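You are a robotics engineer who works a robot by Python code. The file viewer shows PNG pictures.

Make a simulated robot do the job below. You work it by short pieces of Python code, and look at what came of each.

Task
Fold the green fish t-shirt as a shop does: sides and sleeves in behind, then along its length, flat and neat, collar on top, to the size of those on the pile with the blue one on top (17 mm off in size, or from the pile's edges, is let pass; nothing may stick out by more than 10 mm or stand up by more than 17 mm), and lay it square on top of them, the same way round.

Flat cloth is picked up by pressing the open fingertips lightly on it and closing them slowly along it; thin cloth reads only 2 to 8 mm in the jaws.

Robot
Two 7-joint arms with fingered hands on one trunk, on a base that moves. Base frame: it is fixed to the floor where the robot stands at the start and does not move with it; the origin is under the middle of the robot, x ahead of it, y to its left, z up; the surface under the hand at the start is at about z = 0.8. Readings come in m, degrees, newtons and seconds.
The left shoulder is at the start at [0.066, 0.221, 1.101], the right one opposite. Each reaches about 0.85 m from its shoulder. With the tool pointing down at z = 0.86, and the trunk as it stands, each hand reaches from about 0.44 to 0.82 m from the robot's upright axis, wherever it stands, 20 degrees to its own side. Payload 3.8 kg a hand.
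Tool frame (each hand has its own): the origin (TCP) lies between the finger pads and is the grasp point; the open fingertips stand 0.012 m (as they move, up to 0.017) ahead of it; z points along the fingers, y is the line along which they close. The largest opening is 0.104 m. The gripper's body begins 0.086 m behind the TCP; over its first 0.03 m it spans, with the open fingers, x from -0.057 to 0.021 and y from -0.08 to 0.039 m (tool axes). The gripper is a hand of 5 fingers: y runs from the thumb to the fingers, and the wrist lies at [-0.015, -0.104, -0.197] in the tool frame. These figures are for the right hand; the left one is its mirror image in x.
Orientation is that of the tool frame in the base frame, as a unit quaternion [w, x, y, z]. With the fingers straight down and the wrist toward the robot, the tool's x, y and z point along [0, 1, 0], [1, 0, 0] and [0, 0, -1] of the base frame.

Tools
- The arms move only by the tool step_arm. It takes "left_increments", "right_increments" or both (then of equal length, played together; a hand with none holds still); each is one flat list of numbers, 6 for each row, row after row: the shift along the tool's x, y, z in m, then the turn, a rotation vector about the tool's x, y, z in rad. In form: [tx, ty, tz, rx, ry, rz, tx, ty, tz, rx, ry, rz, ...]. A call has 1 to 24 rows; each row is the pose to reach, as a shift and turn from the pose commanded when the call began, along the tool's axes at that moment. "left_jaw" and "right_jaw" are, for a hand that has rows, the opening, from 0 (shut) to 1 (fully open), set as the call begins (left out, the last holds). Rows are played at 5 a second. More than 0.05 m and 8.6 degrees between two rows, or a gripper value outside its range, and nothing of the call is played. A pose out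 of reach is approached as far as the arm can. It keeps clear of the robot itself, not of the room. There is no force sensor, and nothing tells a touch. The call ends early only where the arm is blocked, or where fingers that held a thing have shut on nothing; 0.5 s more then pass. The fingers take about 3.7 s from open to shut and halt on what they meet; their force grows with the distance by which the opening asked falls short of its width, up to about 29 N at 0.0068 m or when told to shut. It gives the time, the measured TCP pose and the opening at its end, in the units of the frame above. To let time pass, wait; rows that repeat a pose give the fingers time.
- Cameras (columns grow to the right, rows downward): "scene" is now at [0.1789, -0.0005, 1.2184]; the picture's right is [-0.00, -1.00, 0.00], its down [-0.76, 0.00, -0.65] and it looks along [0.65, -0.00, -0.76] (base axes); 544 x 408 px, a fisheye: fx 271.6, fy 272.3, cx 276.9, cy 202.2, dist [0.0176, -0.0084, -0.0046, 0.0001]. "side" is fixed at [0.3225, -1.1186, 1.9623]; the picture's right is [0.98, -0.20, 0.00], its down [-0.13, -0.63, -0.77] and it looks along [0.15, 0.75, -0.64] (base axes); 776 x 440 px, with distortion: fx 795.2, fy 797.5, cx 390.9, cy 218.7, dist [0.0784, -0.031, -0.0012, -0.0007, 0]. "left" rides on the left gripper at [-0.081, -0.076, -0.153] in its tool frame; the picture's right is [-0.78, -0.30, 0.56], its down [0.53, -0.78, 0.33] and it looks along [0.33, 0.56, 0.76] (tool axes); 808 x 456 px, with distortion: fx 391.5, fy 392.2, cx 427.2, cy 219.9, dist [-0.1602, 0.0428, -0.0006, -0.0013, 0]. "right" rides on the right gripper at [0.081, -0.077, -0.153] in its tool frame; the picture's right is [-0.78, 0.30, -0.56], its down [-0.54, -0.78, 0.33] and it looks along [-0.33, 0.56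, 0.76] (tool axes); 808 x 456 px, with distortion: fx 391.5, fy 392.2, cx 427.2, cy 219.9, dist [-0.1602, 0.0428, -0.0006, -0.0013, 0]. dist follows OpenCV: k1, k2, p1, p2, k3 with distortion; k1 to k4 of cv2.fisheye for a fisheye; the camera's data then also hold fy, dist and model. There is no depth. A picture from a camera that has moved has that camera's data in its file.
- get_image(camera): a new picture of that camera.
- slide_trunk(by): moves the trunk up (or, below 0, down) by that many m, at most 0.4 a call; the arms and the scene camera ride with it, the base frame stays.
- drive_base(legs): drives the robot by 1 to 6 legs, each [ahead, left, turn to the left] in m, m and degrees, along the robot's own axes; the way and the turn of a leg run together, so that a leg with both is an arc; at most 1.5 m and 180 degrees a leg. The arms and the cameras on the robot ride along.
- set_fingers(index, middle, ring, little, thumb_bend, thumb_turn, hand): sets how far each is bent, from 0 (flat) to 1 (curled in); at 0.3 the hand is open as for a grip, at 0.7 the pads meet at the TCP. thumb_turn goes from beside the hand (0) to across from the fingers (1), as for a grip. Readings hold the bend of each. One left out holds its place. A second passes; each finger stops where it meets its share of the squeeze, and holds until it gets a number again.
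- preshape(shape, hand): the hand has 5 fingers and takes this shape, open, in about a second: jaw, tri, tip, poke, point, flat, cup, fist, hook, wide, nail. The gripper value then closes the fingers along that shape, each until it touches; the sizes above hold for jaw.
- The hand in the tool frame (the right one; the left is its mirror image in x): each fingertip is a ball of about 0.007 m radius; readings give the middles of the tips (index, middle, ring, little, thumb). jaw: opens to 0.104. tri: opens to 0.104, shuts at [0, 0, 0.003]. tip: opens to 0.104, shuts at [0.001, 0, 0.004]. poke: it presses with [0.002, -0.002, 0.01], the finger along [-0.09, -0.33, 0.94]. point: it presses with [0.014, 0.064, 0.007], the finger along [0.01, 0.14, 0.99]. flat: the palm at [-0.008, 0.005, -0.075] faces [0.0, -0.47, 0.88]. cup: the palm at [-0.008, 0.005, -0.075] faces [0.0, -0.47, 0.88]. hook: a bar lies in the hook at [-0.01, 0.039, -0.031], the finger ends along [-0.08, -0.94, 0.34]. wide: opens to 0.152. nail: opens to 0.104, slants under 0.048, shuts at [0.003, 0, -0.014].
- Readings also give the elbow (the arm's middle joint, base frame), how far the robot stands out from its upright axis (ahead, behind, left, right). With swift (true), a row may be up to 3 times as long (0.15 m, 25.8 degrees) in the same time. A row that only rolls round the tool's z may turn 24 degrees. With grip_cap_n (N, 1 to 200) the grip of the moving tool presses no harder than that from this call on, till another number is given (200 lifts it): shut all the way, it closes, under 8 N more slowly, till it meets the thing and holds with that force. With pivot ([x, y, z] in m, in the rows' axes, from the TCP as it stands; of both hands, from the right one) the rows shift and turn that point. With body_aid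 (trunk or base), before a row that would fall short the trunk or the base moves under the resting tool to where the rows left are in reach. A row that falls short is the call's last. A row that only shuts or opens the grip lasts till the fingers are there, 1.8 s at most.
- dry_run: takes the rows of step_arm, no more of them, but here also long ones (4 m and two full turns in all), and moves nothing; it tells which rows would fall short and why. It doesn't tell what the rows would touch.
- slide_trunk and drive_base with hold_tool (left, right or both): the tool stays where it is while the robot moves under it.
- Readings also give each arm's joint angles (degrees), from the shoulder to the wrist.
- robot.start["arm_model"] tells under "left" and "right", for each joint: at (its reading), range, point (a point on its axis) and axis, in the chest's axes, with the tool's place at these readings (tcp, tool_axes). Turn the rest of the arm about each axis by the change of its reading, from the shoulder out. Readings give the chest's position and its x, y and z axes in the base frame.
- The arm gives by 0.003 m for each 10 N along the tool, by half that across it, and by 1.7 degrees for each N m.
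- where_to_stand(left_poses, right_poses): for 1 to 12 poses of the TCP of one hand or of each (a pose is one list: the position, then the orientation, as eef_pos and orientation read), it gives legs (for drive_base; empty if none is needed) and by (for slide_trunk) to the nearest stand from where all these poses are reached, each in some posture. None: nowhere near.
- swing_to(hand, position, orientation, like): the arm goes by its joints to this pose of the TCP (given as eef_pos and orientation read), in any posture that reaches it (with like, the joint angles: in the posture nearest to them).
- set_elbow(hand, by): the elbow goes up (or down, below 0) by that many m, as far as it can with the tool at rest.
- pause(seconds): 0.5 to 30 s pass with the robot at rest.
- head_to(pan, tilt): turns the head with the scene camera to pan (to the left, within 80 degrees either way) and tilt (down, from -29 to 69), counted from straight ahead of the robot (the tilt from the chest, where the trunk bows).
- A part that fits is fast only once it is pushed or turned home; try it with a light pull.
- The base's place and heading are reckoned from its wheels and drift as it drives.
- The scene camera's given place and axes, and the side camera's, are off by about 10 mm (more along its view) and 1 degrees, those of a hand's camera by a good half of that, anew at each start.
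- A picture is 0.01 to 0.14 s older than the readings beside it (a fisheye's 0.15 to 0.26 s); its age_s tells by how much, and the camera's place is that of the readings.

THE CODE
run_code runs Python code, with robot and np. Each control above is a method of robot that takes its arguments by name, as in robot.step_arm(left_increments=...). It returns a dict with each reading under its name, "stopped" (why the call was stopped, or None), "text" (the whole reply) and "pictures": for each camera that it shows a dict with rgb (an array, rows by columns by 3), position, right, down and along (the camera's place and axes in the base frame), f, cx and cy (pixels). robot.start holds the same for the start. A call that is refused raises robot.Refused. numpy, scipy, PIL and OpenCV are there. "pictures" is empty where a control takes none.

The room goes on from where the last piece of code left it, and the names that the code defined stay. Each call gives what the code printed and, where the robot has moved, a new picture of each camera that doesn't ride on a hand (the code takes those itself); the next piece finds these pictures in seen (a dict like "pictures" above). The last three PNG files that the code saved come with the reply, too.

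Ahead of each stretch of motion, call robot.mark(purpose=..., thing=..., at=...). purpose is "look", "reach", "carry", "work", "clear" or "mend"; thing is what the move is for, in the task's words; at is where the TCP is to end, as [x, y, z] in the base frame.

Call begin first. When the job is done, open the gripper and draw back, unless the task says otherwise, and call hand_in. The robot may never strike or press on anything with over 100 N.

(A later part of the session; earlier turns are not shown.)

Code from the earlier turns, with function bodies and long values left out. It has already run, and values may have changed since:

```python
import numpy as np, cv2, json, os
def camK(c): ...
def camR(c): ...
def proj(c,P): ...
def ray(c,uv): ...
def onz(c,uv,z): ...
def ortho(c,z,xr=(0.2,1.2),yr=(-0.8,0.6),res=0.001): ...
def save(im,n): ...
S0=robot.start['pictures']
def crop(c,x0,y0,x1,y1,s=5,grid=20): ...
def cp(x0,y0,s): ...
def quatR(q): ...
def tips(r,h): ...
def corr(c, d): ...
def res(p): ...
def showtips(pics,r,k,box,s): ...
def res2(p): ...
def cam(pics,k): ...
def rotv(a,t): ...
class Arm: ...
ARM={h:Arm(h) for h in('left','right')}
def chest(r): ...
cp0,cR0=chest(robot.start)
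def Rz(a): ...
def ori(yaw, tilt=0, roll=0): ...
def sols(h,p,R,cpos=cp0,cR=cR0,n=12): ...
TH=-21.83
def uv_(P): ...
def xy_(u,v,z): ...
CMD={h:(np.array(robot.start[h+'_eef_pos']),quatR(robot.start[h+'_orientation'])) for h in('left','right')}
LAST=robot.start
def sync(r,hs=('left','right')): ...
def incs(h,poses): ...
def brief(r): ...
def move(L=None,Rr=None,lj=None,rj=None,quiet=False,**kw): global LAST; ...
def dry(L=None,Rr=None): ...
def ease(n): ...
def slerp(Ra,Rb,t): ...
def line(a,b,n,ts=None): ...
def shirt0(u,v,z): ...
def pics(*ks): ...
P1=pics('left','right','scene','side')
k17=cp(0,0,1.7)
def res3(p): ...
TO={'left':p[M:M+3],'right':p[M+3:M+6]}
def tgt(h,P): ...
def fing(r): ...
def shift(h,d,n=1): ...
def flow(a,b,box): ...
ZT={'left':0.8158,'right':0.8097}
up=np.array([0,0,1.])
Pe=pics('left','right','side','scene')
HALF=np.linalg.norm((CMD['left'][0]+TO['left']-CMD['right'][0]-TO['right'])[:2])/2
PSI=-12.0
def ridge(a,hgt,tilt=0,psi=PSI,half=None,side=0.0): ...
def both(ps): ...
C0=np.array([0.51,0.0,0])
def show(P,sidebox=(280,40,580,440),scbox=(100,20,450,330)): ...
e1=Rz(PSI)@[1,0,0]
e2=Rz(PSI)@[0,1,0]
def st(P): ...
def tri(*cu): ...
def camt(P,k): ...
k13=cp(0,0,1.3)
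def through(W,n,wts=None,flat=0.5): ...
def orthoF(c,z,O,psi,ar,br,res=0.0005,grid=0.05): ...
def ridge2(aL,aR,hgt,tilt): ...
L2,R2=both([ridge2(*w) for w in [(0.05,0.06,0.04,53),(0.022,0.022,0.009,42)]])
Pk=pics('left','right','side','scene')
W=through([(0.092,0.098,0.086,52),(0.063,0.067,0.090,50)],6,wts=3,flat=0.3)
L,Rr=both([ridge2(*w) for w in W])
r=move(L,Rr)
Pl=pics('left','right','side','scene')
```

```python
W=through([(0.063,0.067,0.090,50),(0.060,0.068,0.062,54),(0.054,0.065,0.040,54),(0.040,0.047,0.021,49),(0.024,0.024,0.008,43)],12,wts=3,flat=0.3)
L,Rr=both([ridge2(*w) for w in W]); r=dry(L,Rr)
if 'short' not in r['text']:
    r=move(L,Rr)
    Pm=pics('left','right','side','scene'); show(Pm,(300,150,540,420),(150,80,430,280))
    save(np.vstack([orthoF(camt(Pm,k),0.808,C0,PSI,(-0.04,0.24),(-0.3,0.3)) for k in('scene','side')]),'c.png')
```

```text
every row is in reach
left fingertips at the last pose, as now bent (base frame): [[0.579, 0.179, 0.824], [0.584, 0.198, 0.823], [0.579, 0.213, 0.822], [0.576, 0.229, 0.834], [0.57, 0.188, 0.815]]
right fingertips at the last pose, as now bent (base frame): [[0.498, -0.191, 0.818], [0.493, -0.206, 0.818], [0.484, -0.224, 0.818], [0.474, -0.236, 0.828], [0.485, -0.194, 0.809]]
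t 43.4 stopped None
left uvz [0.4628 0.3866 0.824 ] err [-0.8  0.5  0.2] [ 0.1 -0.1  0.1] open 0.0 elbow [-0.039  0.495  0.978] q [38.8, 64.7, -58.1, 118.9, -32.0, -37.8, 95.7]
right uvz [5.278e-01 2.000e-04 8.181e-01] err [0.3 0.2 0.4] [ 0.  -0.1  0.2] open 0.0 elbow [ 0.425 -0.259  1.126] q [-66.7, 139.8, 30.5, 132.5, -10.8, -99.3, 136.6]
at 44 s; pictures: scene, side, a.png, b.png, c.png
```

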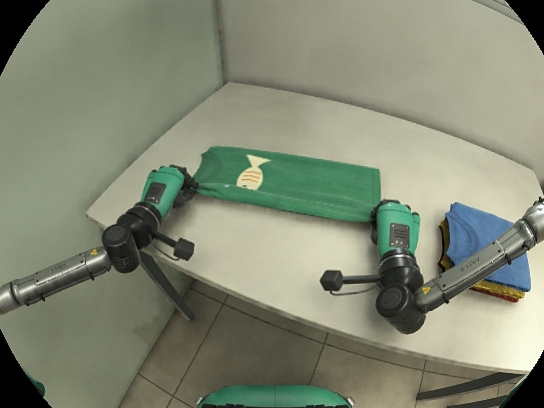

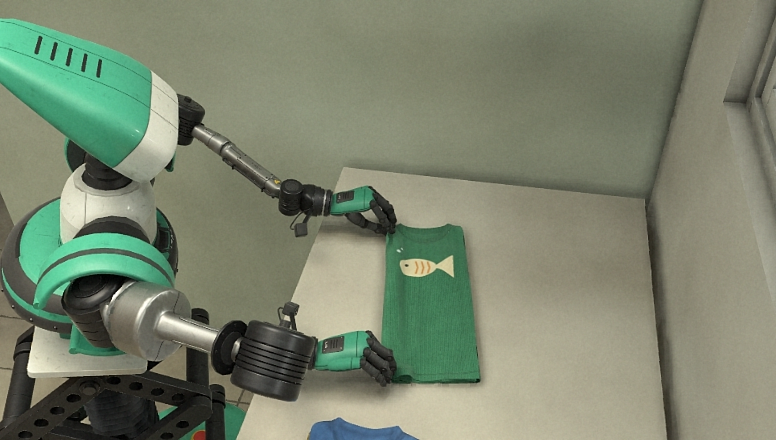

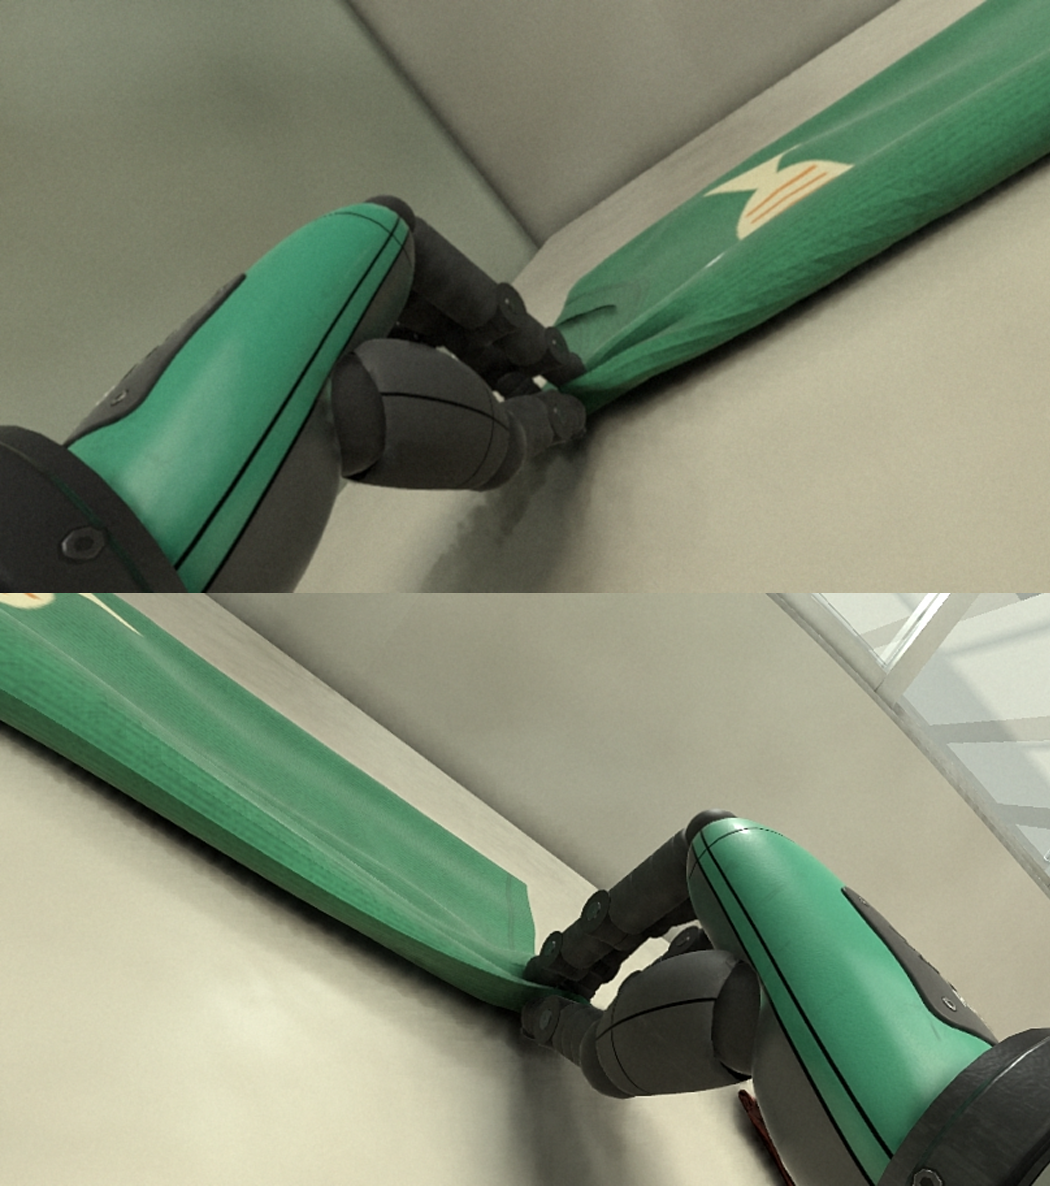

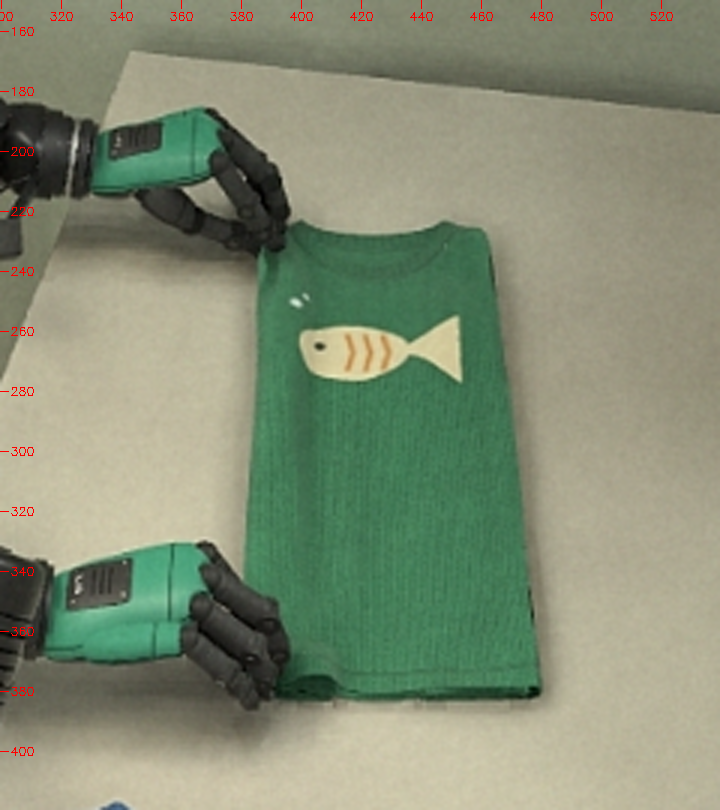

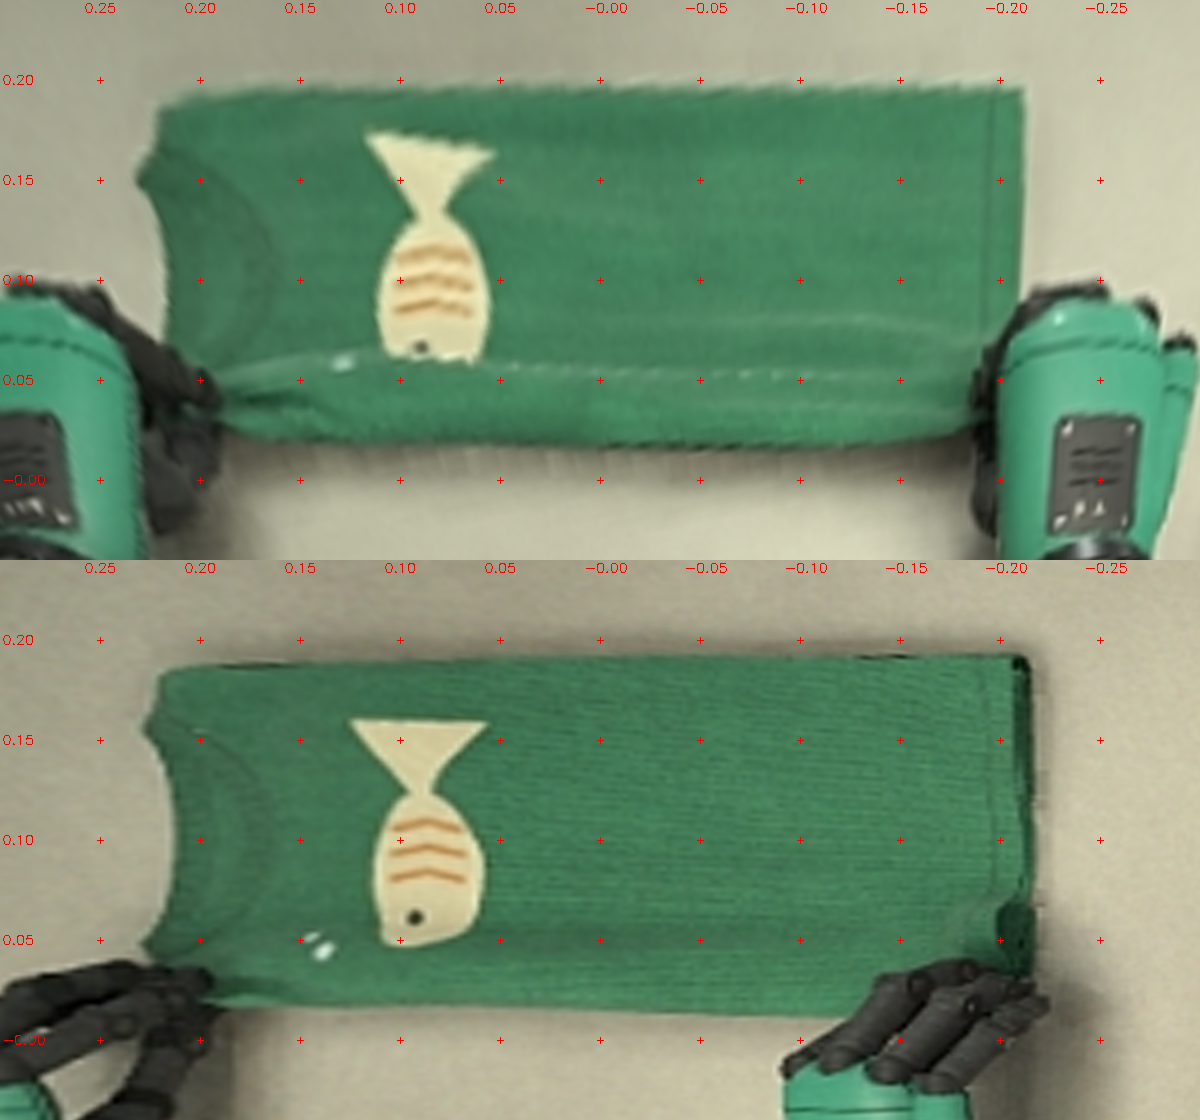

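```python
W=through([(0.024,0.024,0.008,43),(0.019,0.015,0.008,40)],3,wts=3)
L,Rr=both([ridge2(*w) for w in W]); r=dry(L,Rr)
def rel(h,sg):
    p0,Ra=(L if h=='left' else Rr)[-1]; out=[]
    Wp=through([(0,0,0,40),(-0.001,0.002,0.003,40),(-0.004,0.008,0.005,40),(-0.014,0.028,0.009,38),(-0.02,0.042,0.035,30),(-0.01,0.045,0.11,10)],14,wts=3,flat=0.0)
    for a,b,z,t in Wp: out.append((p0+a*e1+sg*b*e2+z*up,ori(PSI,t)))
    return out
L3,R3=rel('left',1),rel('right',-1); r=dry(L+L3,Rr+R3)
```

```text
every row is in reach
left fingertips at the last pose, as now bent (base frame): [[0.574, 0.18, 0.823], [0.579, 0.199, 0.822], [0.575, 0.214, 0.822], [0.572, 0.23, 0.834], [0.565, 0.189, 0.815]]
right fingertips at the last pose, as now bent (base frame): [[0.489, -0.189, 0.817], [0.484, -0.204, 0.818], [0.475, -0.222, 0.818], [0.466, -0.234, 0.828], [0.475, -0.192, 0.809]]
right hand would fall short: row 9, 10, 11, 12, 13, 14, 15, 16, 17 (row 9: joint 4 at its end (1 is at the shoulder); short by 0.006 m and 1.0 degrees; another posture of the arm reaches the last pose; with body_aid the robot looks for a place from which the rows are in reach)
left fingertips at the last pose, as now bent (base frame): [[0.573, 0.226, 0.93], [0.577, 0.245, 0.929], [0.573, 0.26, 0.933], [0.577, 0.275, 0.946], [0.56, 0.236, 0.928]]
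right fingertips at the last pose, as now bent (base frame): [[0.469, -0.231, 0.924], [0.464, -0.246, 0.925], [0.456, -0.264, 0.928], [0.453, -0.277, 0.94], [0.453, -0.233, 0.923]]
at 44 s; pictures: scene, side
```

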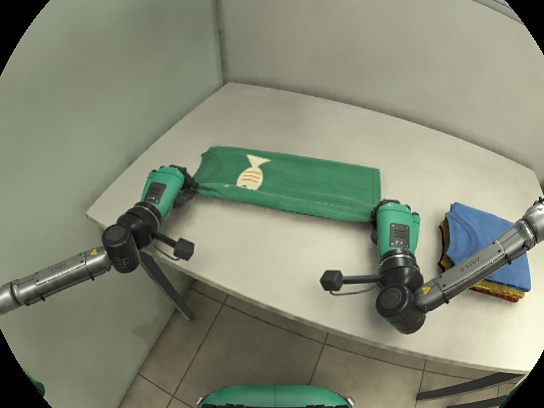

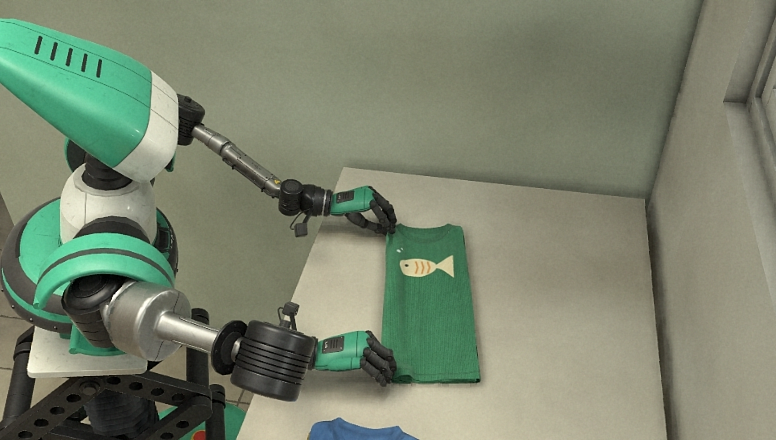

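```python
def rel(h,sg):
    p0,Ra=(L if h=='left' else Rr)[-1]; out=[]
    Wp=through([(0,0,0,40),(0,0.001,0.003,40),(-0.002,0.006,0.005,39),(-0.006,0.028,0.007,35),(-0.006,0.044,0.03,26),(0.02,0.048,0.10,8)],14,wts=3,flat=0.0)
    for a,b,z,t in Wp: out.append((p0+a*e1+sg*b*e2+z*up,ori(PSI,t)))
    return out
L3,R3=rel('left',1),rel('right',-1); r=dry(L+L3,Rr+R3)
if 'short' not in r['text']:
    r=move(L,Rr)
    robot.mark(purpose='clear',thing='green fish t-shirt, sides folded',at=[float(x) for x in R3[-1][0]])
    pre=lambda h:[(CMD[h][0]+0.001*up*i,CMD[h][1]) for i in (1,2)]
    L3=pre('left')+[(p+0.001*up,R_) for p,R_ in L3]; R3=pre('right')+[(p+0.001*up,R_) for p,R_ in R3]
    r=move(L3,R3,0.17,0.17)
    Pn=pics('left','right','side','scene'); show(Pn,(300,150,540,420),(150,80,430,280))
    save(np.vstack([orthoF(camt(Pn,k),0.808,C0,PSI,(-0.04,0.24),(-0.3,0.3)) for k in('scene','side')]),'c.png')
```

```text
every row is in reach
left fingertips at the last pose, as now bent (base frame): [[0.603, 0.223, 0.92], [0.607, 0.242, 0.919], [0.603, 0.257, 0.923], [0.607, 0.272, 0.936], [0.59, 0.232, 0.919]]
right fingertips at the last pose, as now bent (base frame): [[0.497, -0.24, 0.914], [0.493, -0.255, 0.915], [0.484, -0.273, 0.918], [0.482, -0.287, 0.93], [0.481, -0.243, 0.914]]
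t 44.6 stopped None
left uvz [0.4583 0.3852 0.8246] err [-0.6 -0.2  0.8] [-0.1 -0.1  0.1] open 0.0 elbow [-0.04   0.499  0.987] q [41.0, 66.1, -59.2, 120.2, -24.9, -37.5, 91.4]
right uvz [ 0.5194 -0.0017  0.8176] err [ 0.6 -0.3 -0.1] [-0.1 -0.1  0.1] open 0.0 elbow [ 0.423 -0.264  1.129] q [-65.8, 138.7, 31.4, 134.6, -7.8, -98.2, 135.4]
t 49.0 stopped None
left uvz [0.4696 0.4366 0.9253] err [-0.6  0.5  0.5] [-0.   0.1 -0.1] open 0.0195 elbow [0.024 0.515 1.052] q [77.6, 62.8, -61.4, 108.5, 58.5, -61.7, 34.2]
right uvz [ 0.5466 -0.0455  0.9183] err [ 0.   0.  -0.4] [-0.2 -0.3  0. ] open 0.0191 elbow [ 0.327 -0.371  1.229] q [-17.4, 120.9, 23.4, 135.1, 52.7, -57.6, 93.7]
at 49 s; pictures: scene, side, a.png, b.png, c.png
```

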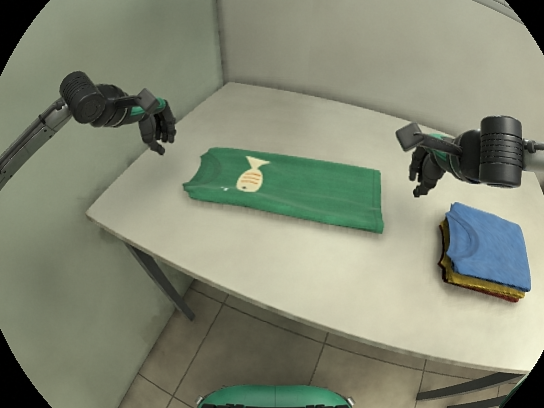

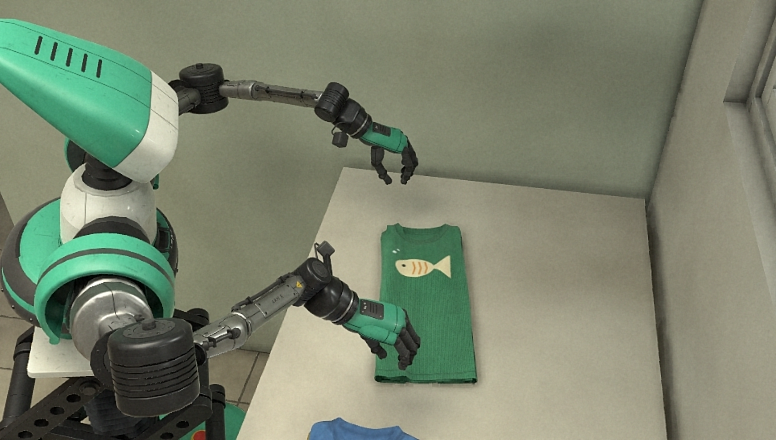

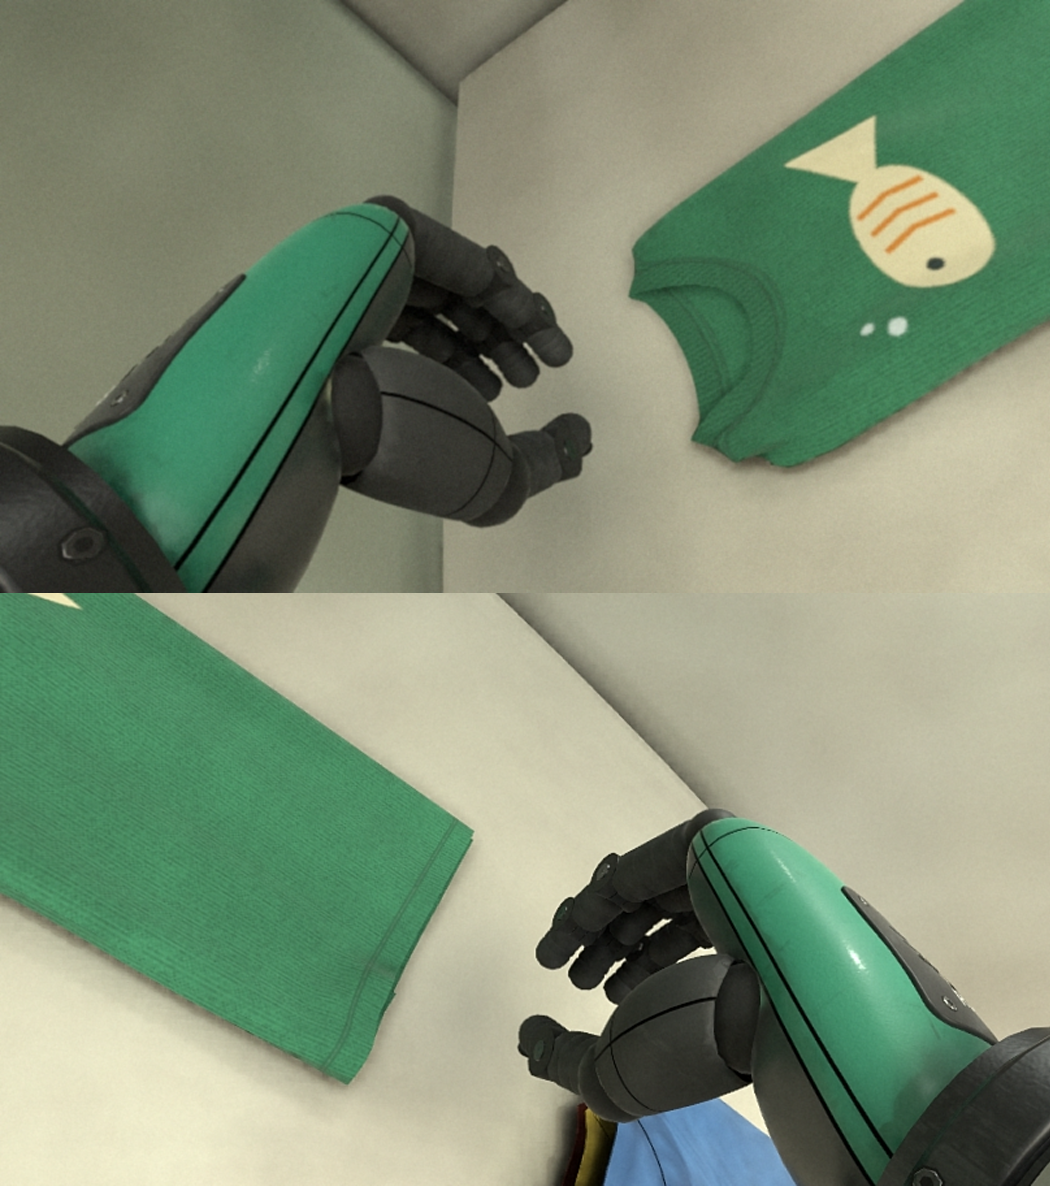

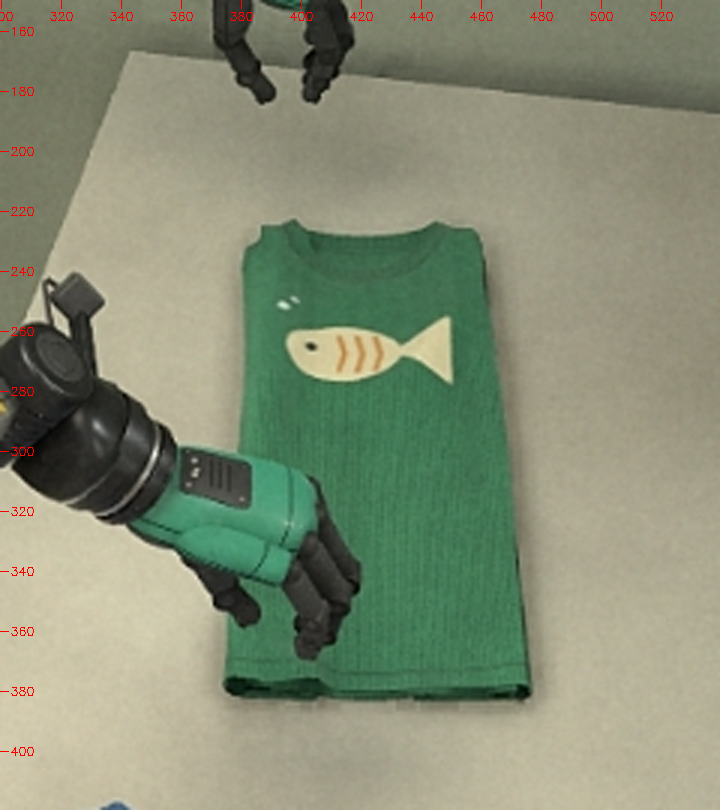

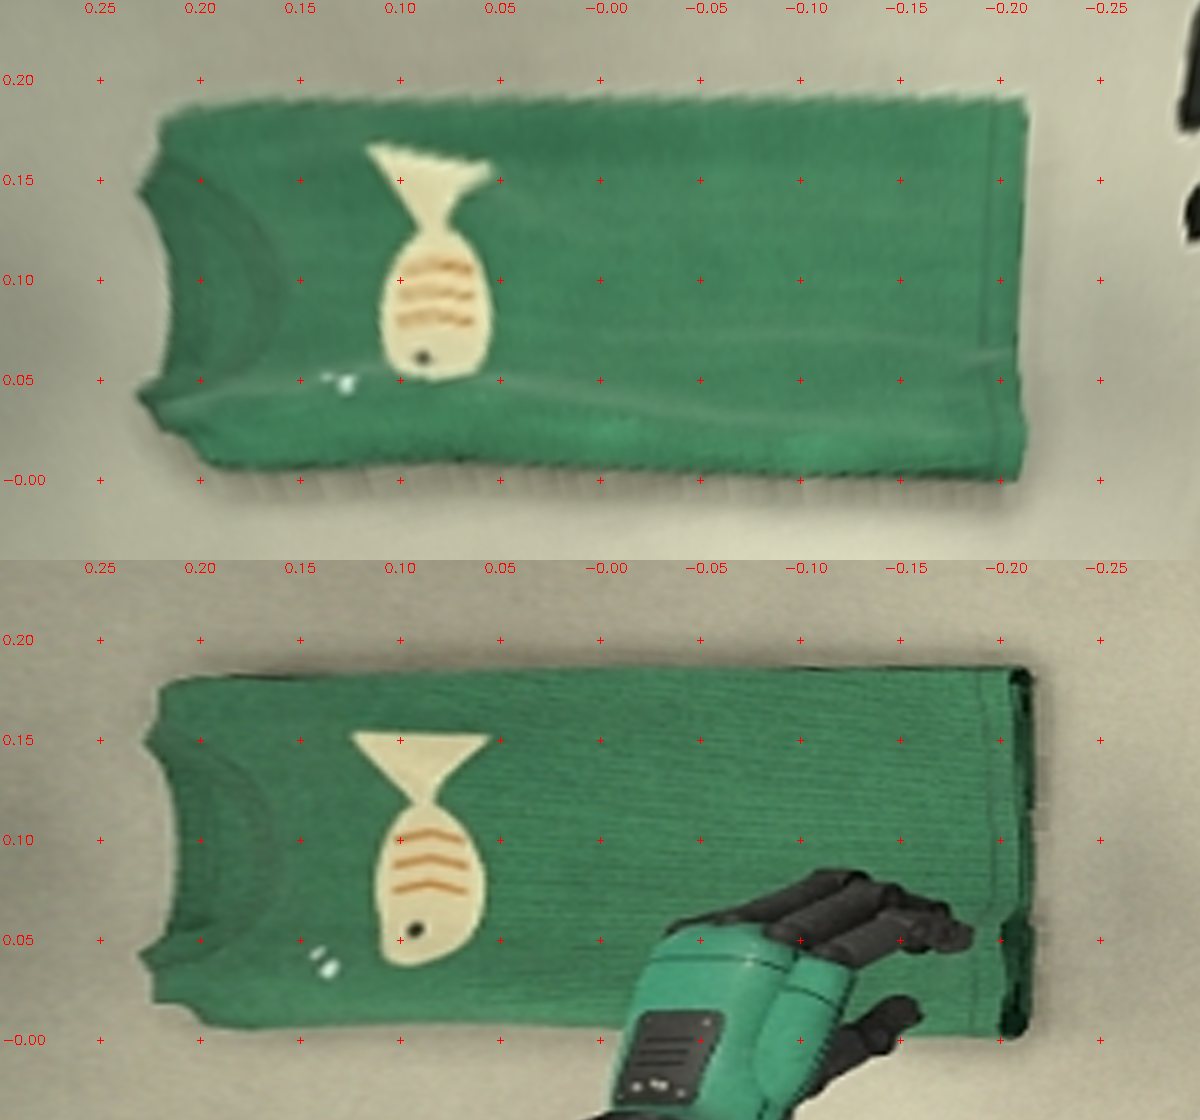

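```python
save(crop(Pn['scene'],170,135,400,245,7),'a.png')
save(crop(Pn['side'],365,210,490,395,7),'b.png')
save(crop(Pn['left'],460,60,808,380,4),'c.png')
```

```text
at 49 s; pictures: a.png, b.png, c.png
```

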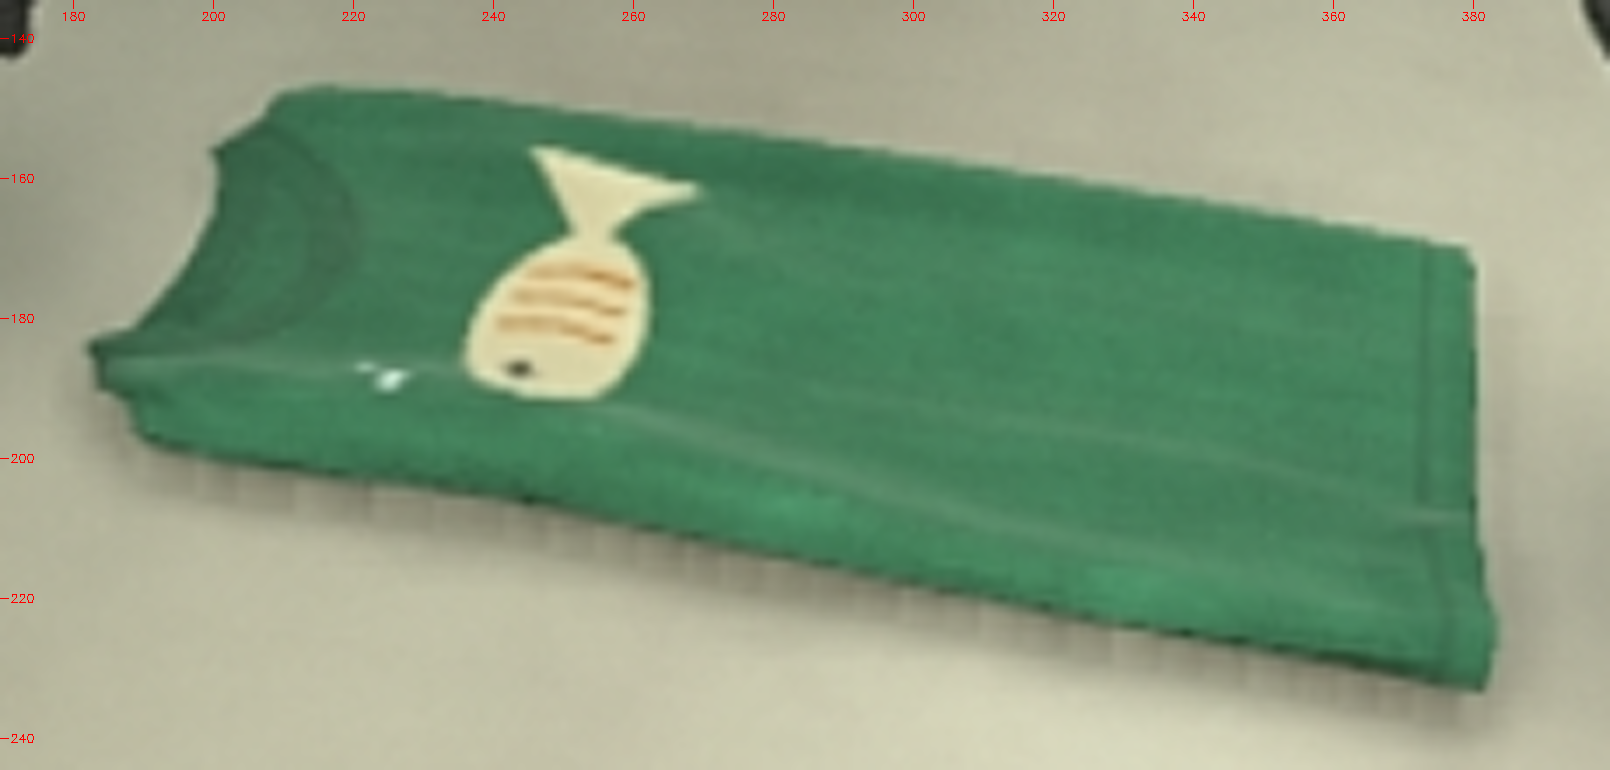

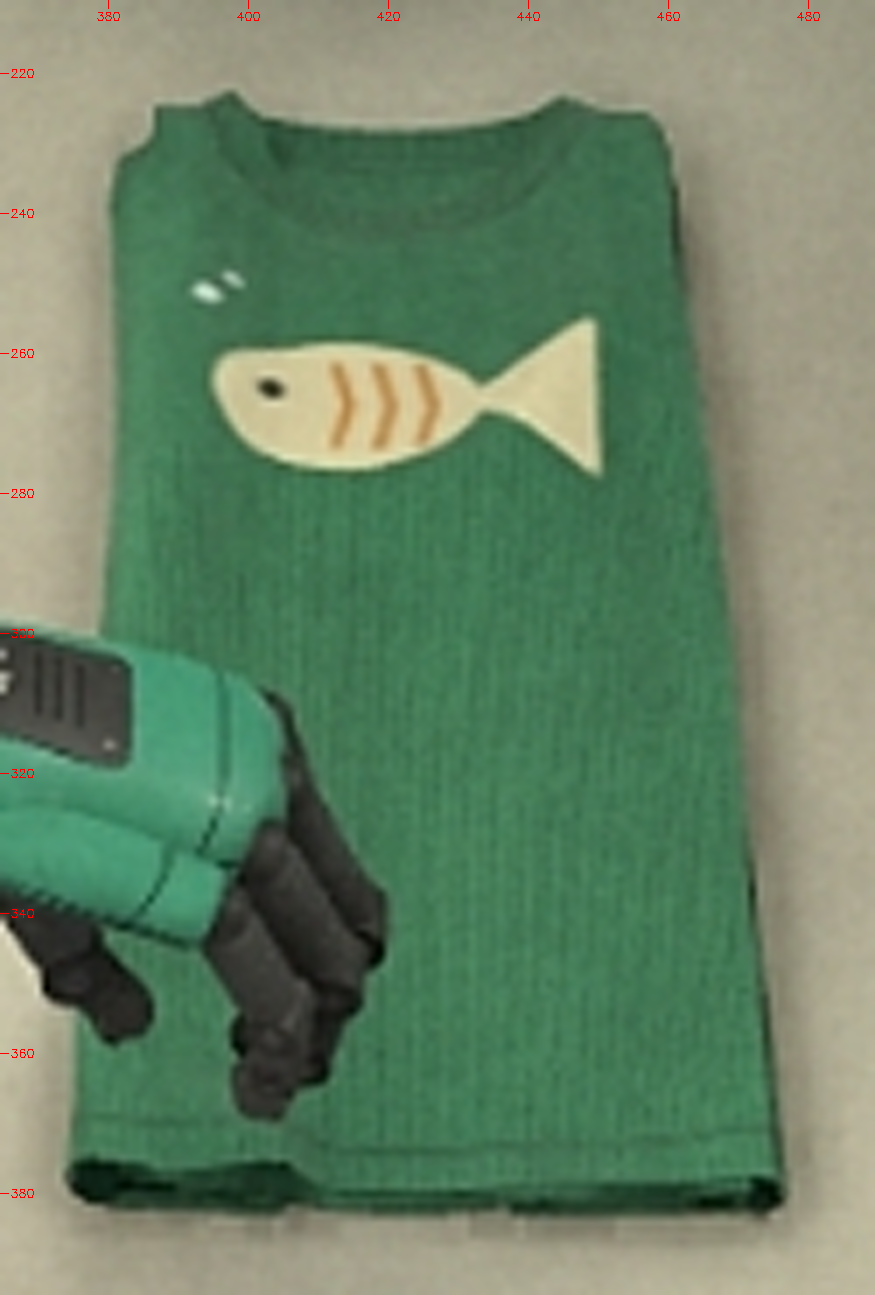

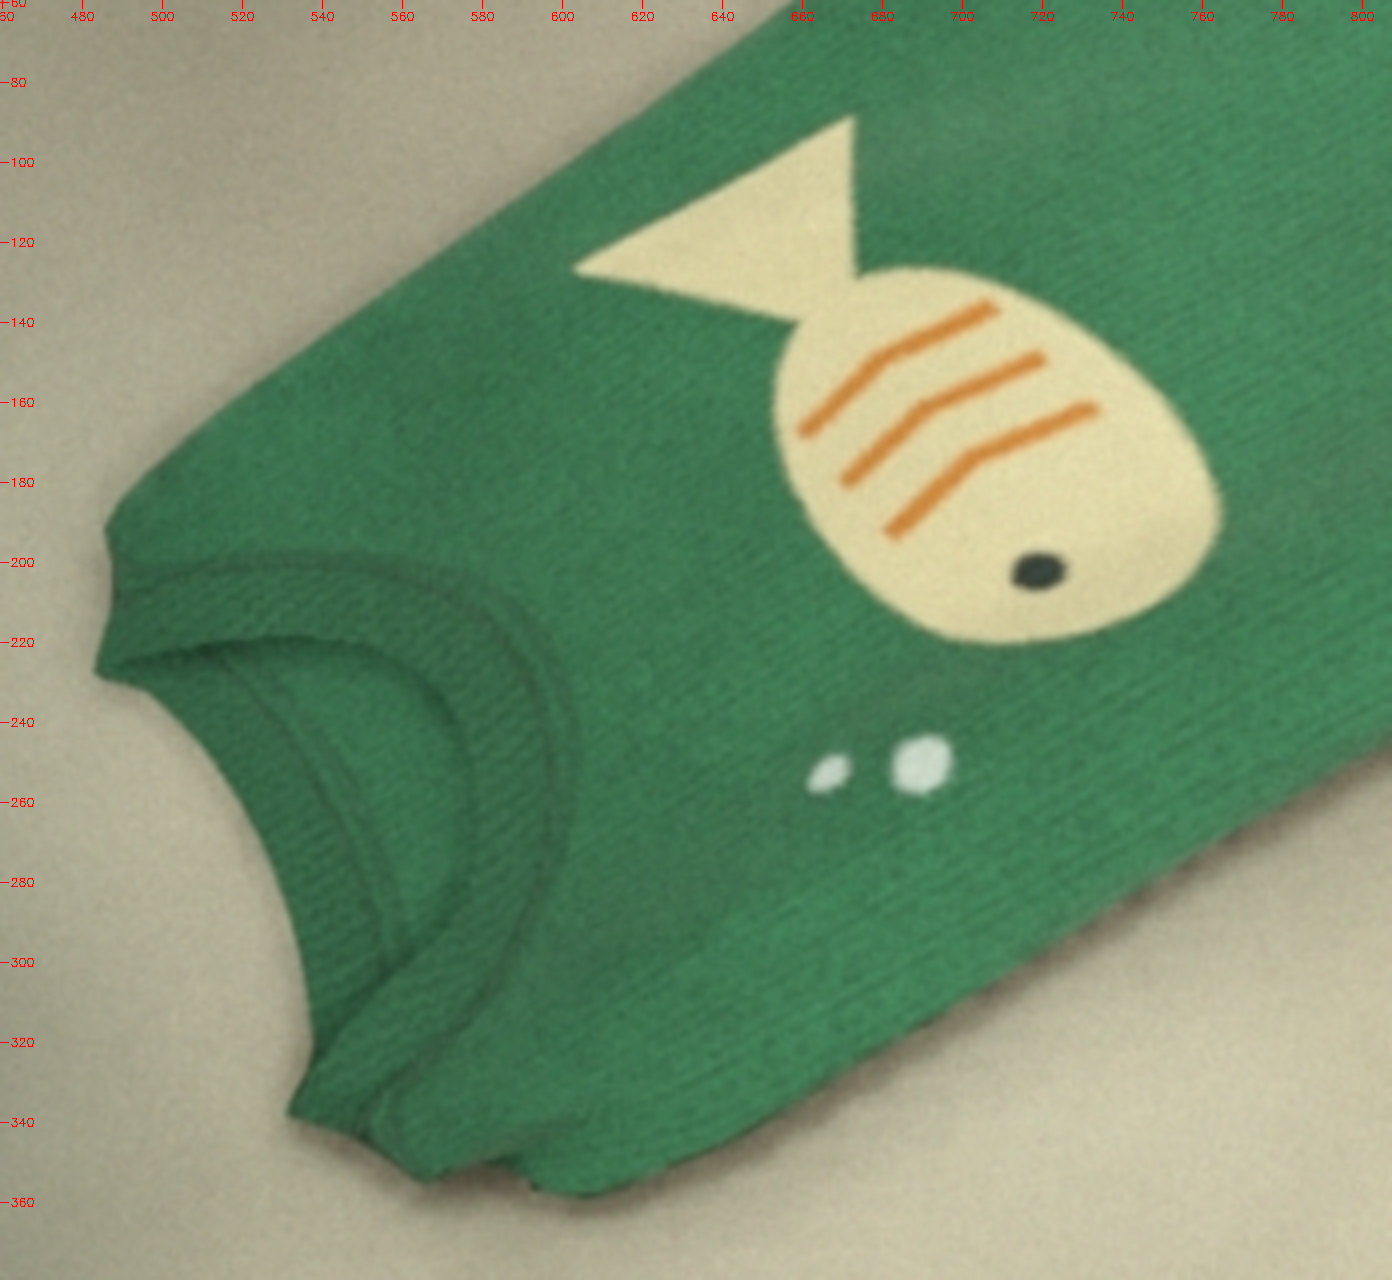

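```python
s7=cp(170,135,7); d7=cp(365,210,7); l4=cp(460,60,4)
F={'eye':(s7(519,369),d7(271,388),l4(1039,571)),'b1':(s7(389,379),d7(207,292),l4(921,765)),'b2':(s7(365,367),d7(233,279),l4(829,774)),
't1':(s7(528,146),d7(598,316),l4(570,269)),'t2':(s7(706,190),d7(602,479),l4(855,113)),'colN':(s7(86,346),d7(232,90),l4(286,1114)),'colF':(s7(210,151),d7(564,95),l4(94,673)),'notch':(s7(98,386),d7(153,105),l4(427,1185)),'shF':(s7(272,98),d7(652,112),l4(105,528))}
for n,(a,b,c) in F.items():
    X,e=tri((camt(Pn,'scene'),a),(camt(Pn,'side'),b),(camt(Pn,'left'),c)); print(n,st(X),round(e,4))
for n,a,b,c in(('hemF',s7(1470,248),d7(770,1175),k13(473,831-593)),('hemN',s7(1487,685),d7(68,1178),k13(352,1082-593))):
    X,e=tri((camt(Pn,'scene'),a),(camt(Pn,'side'),b),(camt(Pn,'right'),c)); print(n,st(X),round(e,4))
# pile in the table's axes
ims=[orthoF(camt(P,k),0.85,(0,0),TH,(0.40,0.66),(-0.42,-0.08)) for P,k in((Pn,'scene'),(Pn,'right'))]
ims2=[orthoF(cam(S0,k),0.85,(0,0),TH,(0.40,0.66),(-0.42,-0.08)) for k in('side','right')]
save(np.vstack([np.hstack(ims),np.hstack(ims2)]),'a.png')
```

```text
eye [0.0554 0.0872 0.0131] 0.0008
b1 [0.0358 0.1211 0.0212] 0.0004
b2 [0.0436 0.1321 0.0166] 0.0004
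t1 [0.154  0.1131 0.0188] 0.0005
t2 [0.1529 0.0512 0.0105] 0.0007
colN [0.0433 0.2349 0.005 ] 0.001
colF [0.1502 0.2371 0.001 ] 0.0005
notch [0.0183 0.2152 0.0156] 0.001
shF [0.1769 0.2207 0.0078] 0.0008
hemF [ 0.1823 -0.2095  0.0148] 0.001
hemN [ 0.0011 -0.2089  0.0111] 0.001
at 49 s; pictures: a.png
```

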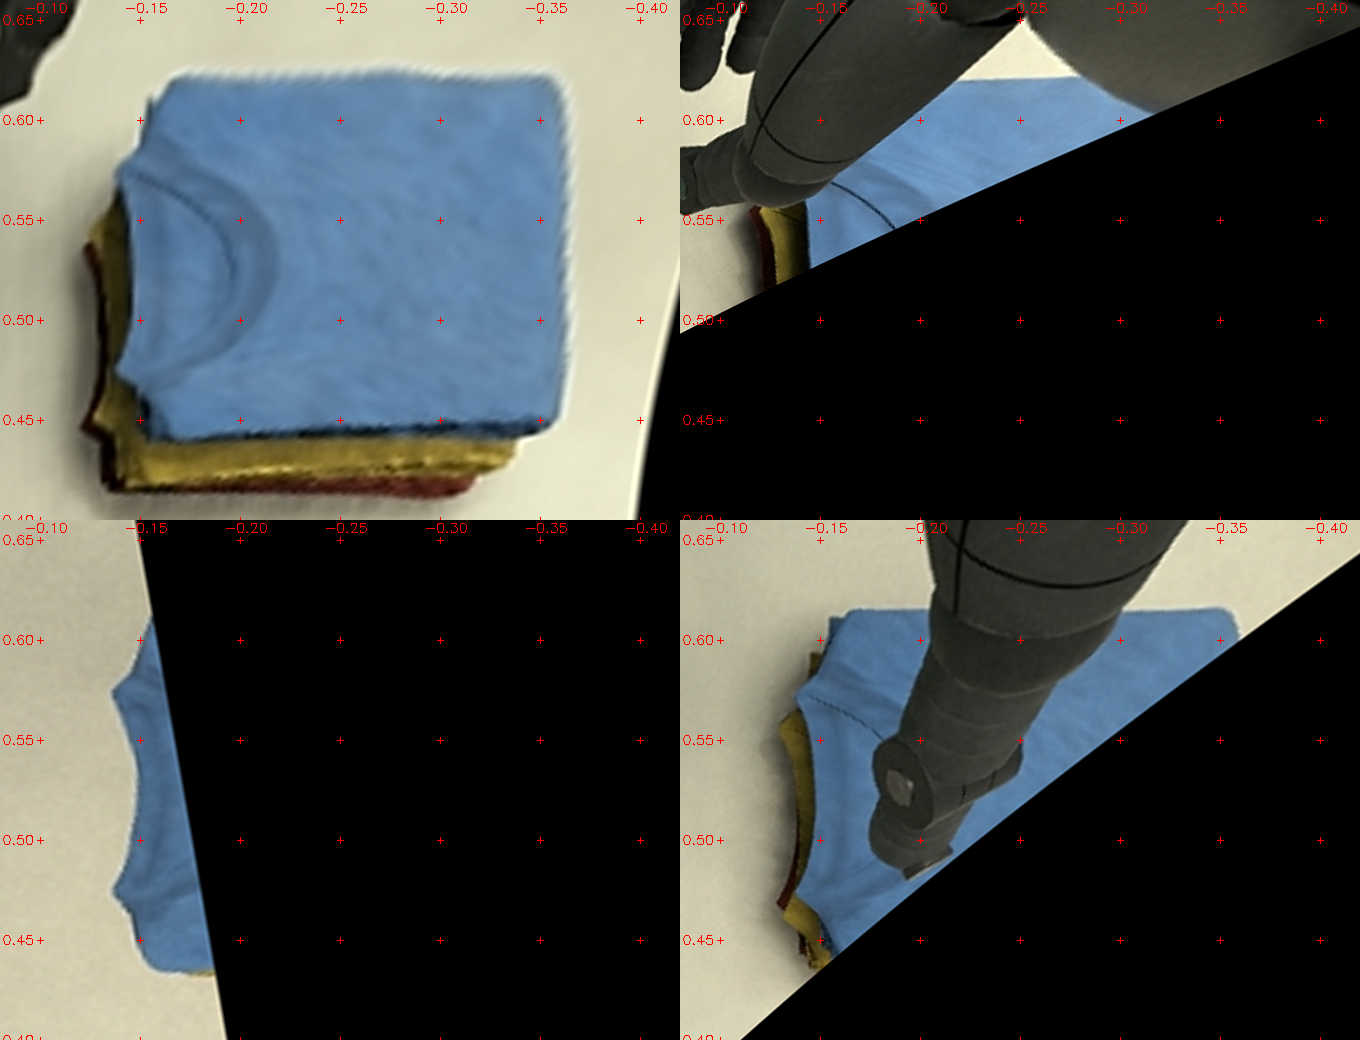

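```python
def margin(h,q):
    A=ARM[h]; return np.degrees(np.minimum(q-A.rng[:,0],A.rng[:,1]-q))
def family(h,p,R,cpos=cp0,cR=cR0,n=30):
    S=sols(h,p,R,cpos,cR,n); out=[]
    for q in S:
        _,_,Ps,_=ARM[h].fk(q); out.append((margin(h,q).min(),np.degrees(q).round(0),(cR@Ps[3]+cpos).round(2)))
    out.sort(key=lambda x:-x[0]); return out
def sp(a,b,z): return C0+a*e1+b*e2+z*up
for name,h,P,R_ in(('pick L near','left',sp(0.028,0,0.816),ori(PSI-90)),('pick R far','right',sp(0.16,0,0.812),ori(PSI+90)),
                   ('lift L near','left',sp(0.028,0,1.09),ori(PSI-90)),('lift R far','right',sp(0.16,0,1.09),ori(PSI+90)),
                   ('pick R near','right',sp(0.028,0,0.816),ori(PSI+90)),('pick L far','left',sp(0.16,0,0.812),ori(PSI-90))):
    for dx in (0,0.06):
        F_=family(h,P-[dx,0,0],R_); print(name,dx,len(F_))
        for f_ in F_[:2]: print('    ',round(f_[0]),f_[1],f_[2])
```

```text
pick L near 0 18
     48 [ 97.  25. -99.  74. -57.  59. 115.] [0.34 0.32 1.08]
     48 [ 86.  25. -82.  74. 108. -67. -61.] [0.33 0.32 1.03]
pick L near 0.06 15
     52 [ 88.  33. -87.  92. 107. -60. -52.] [0.32 0.36 1.04]
     46 [ 77.  32. -73.  92.  97. -69. -50.] [0.31 0.35 1.  ]
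pick R far 0 17
     35 [ 95.  12. -98.  37. -53.  60. 115.] [ 0.36 -0.25  1.07]
     34 [ 88.  11. -76.  37. 105. -66. -61.] [ 0.35 -0.25  1.04]
pick R far 0.06 17
     50 [ 90.  27. -87.  68. 108. -56. -47.] [ 0.33 -0.33  1.05]
     48 [ 77.  25. -66.  68.  90. -66. -45.] [ 0.32 -0.32  1.  ]
lift L near 0 10
     29 [116.  21. -81.  65. 127. -86. -52.] [0.34 0.3  1.18]
     27 [123.  21. -93.  65. 137. -82. -56.] [0.33 0.3  1.21]
lift L near 0.06 9
     36 [120.  30. -85.  84. -49.  79. 136.] [0.32 0.34 1.19]
     26 [105.  26. -64.  84. 115. -89. -37.] [0.34 0.33 1.13]
lift R far 0 0
lift R far 0.06 14
     37 [122.  22. -92.  58. 127. -76. -41.] [ 0.33 -0.3   1.2 ]
     27 [106.  19. -61.  58. 100. -88. -36.] [ 0.35 -0.29  1.14]
pick R near 0 15
     55 [ 90.  34. -90.  89.  99. -50. -30.] [ 0.32 -0.36  1.05]
     55 [ 81.  33. -77.  89.  90. -58. -30.] [ 0.31 -0.36  1.02]
pick R near 0.06 16
     40 [ 80.  40. -80. 104.  85. -55. -19.] [ 0.29 -0.39  1.02]
     40 [  99.   40. -101.  104.   97.  -42.  -20.] [ 0.31 -0.39  1.08]
pick L far 0 0
pick L far 0.06 16
     29 [ 93.   6. -91.  39. 122. -71. -77.] [0.36 0.22 1.06]
     29 [ 93.   6. -92.  39. -57.  71. 102.] [0.36 0.22 1.06]
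at 49 s; pictures: none, as the robot has not moved
```

```python
print(LAST['text'])
# the wooden thing right of the table, and the robot's own front
for nm,P,uv in(('P1',P1,k17(1232,354)),('Pe',Pe,cp(0,0,1.4)(977,937-638))):
    c=camt(P,'right'); print(nm,[uv_(onz(c,uv,z))[0].round(3) for z in(0.3,0.5,0.7)])
X,e=tri((camt(P1,'right'),k17(1232,354)),(camt(Pe,'right'),cp(0,0,1.4)(977,937-638))); print(uv_(X),e)
save(crop(Pn['side'],0,200,330,440,4),'a.png')
save(crop(Pn['scene'],150,300,544,408,4),'b.png')
```

```text
time_s: 49.0
left_eef_pos: [0.5983, 0.2307, 0.9253]
left_orientation: [0.054, 0.776, 0.627, 0.043]
left_opening: 0.0195
left_shape: jaw
left_bend: [0.63, 0.63, 0.63, 0.63, 0.62, 1.0]
left_fingertips: [[-0.0061, 0.0162, 0.0047], [0.0113, 0.016, 0.0039], [0.0271, 0.0168, -0.0003], [0.0426, 0.0189, -0.0122], [0.0005, -0.017, 0.0022]]
left_joint angles: [77.6, 62.8, -61.4, 108.5, 58.5, -61.7, 34.2]
left_elbow: [0.2142, 0.4691, 1.0521]
right_eef_pos: [0.4905, -0.2455, 0.9183]
right_orientation: [0.057, 0.775, 0.628, 0.045]
right_opening: 0.0191
right_shape: jaw
right_bend: [0.63, 0.63, 0.63, 0.63, 0.62, 1.0]
right_fingertips: [[0.0058, 0.016, 0.0041], [-0.0101, 0.0158, 0.0042], [-0.0282, 0.0158, 0.0002], [-0.0427, 0.0175, -0.0117], [-0.0001, -0.0173, 0.003]]
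right_joint angles: [-17.4, 120.9, 23.4, 135.1, 52.7, -57.6, 93.7]
right_elbow: [0.1661, -0.466, 1.2289]
left joints allow a turn about the tool's z of: [180.0, -150.0]
right joints allow a turn about the tool's z of: [100.0, -40.0]
trunk travel left (down, up): [-0.183, 0.273]
robot x, y, heading: [-0.0006, 0.0021, -0.0]
stands out: [0.65, 0.32, 0.54, 0.54]
chest position: [0.0262, -0.0, 1.1087]
chest axes: [[0.9811, 0.0, -0.1936], [0.0, 1.0, 0.0], [0.1936, 0.0, 0.9811]]
head pan, tilt: [-0.3, 38.2]
P1 [array([ 2.378, -2.595,  0.3  ]), array([ 1.832, -1.828,  0.5  ]), array([ 1.286, -1.06 ,  0.7  ])]
Pe [array([ 2.081, -2.154,  0.3  ]), array([ 1.652, -1.559,  0.5  ]), array([ 1.223, -0.964,  0.7  ])]
[ 0.98378794 -0.63377175  0.81111828] 0.001020491578810367
at 49 s; pictures: a.png, b.png
```

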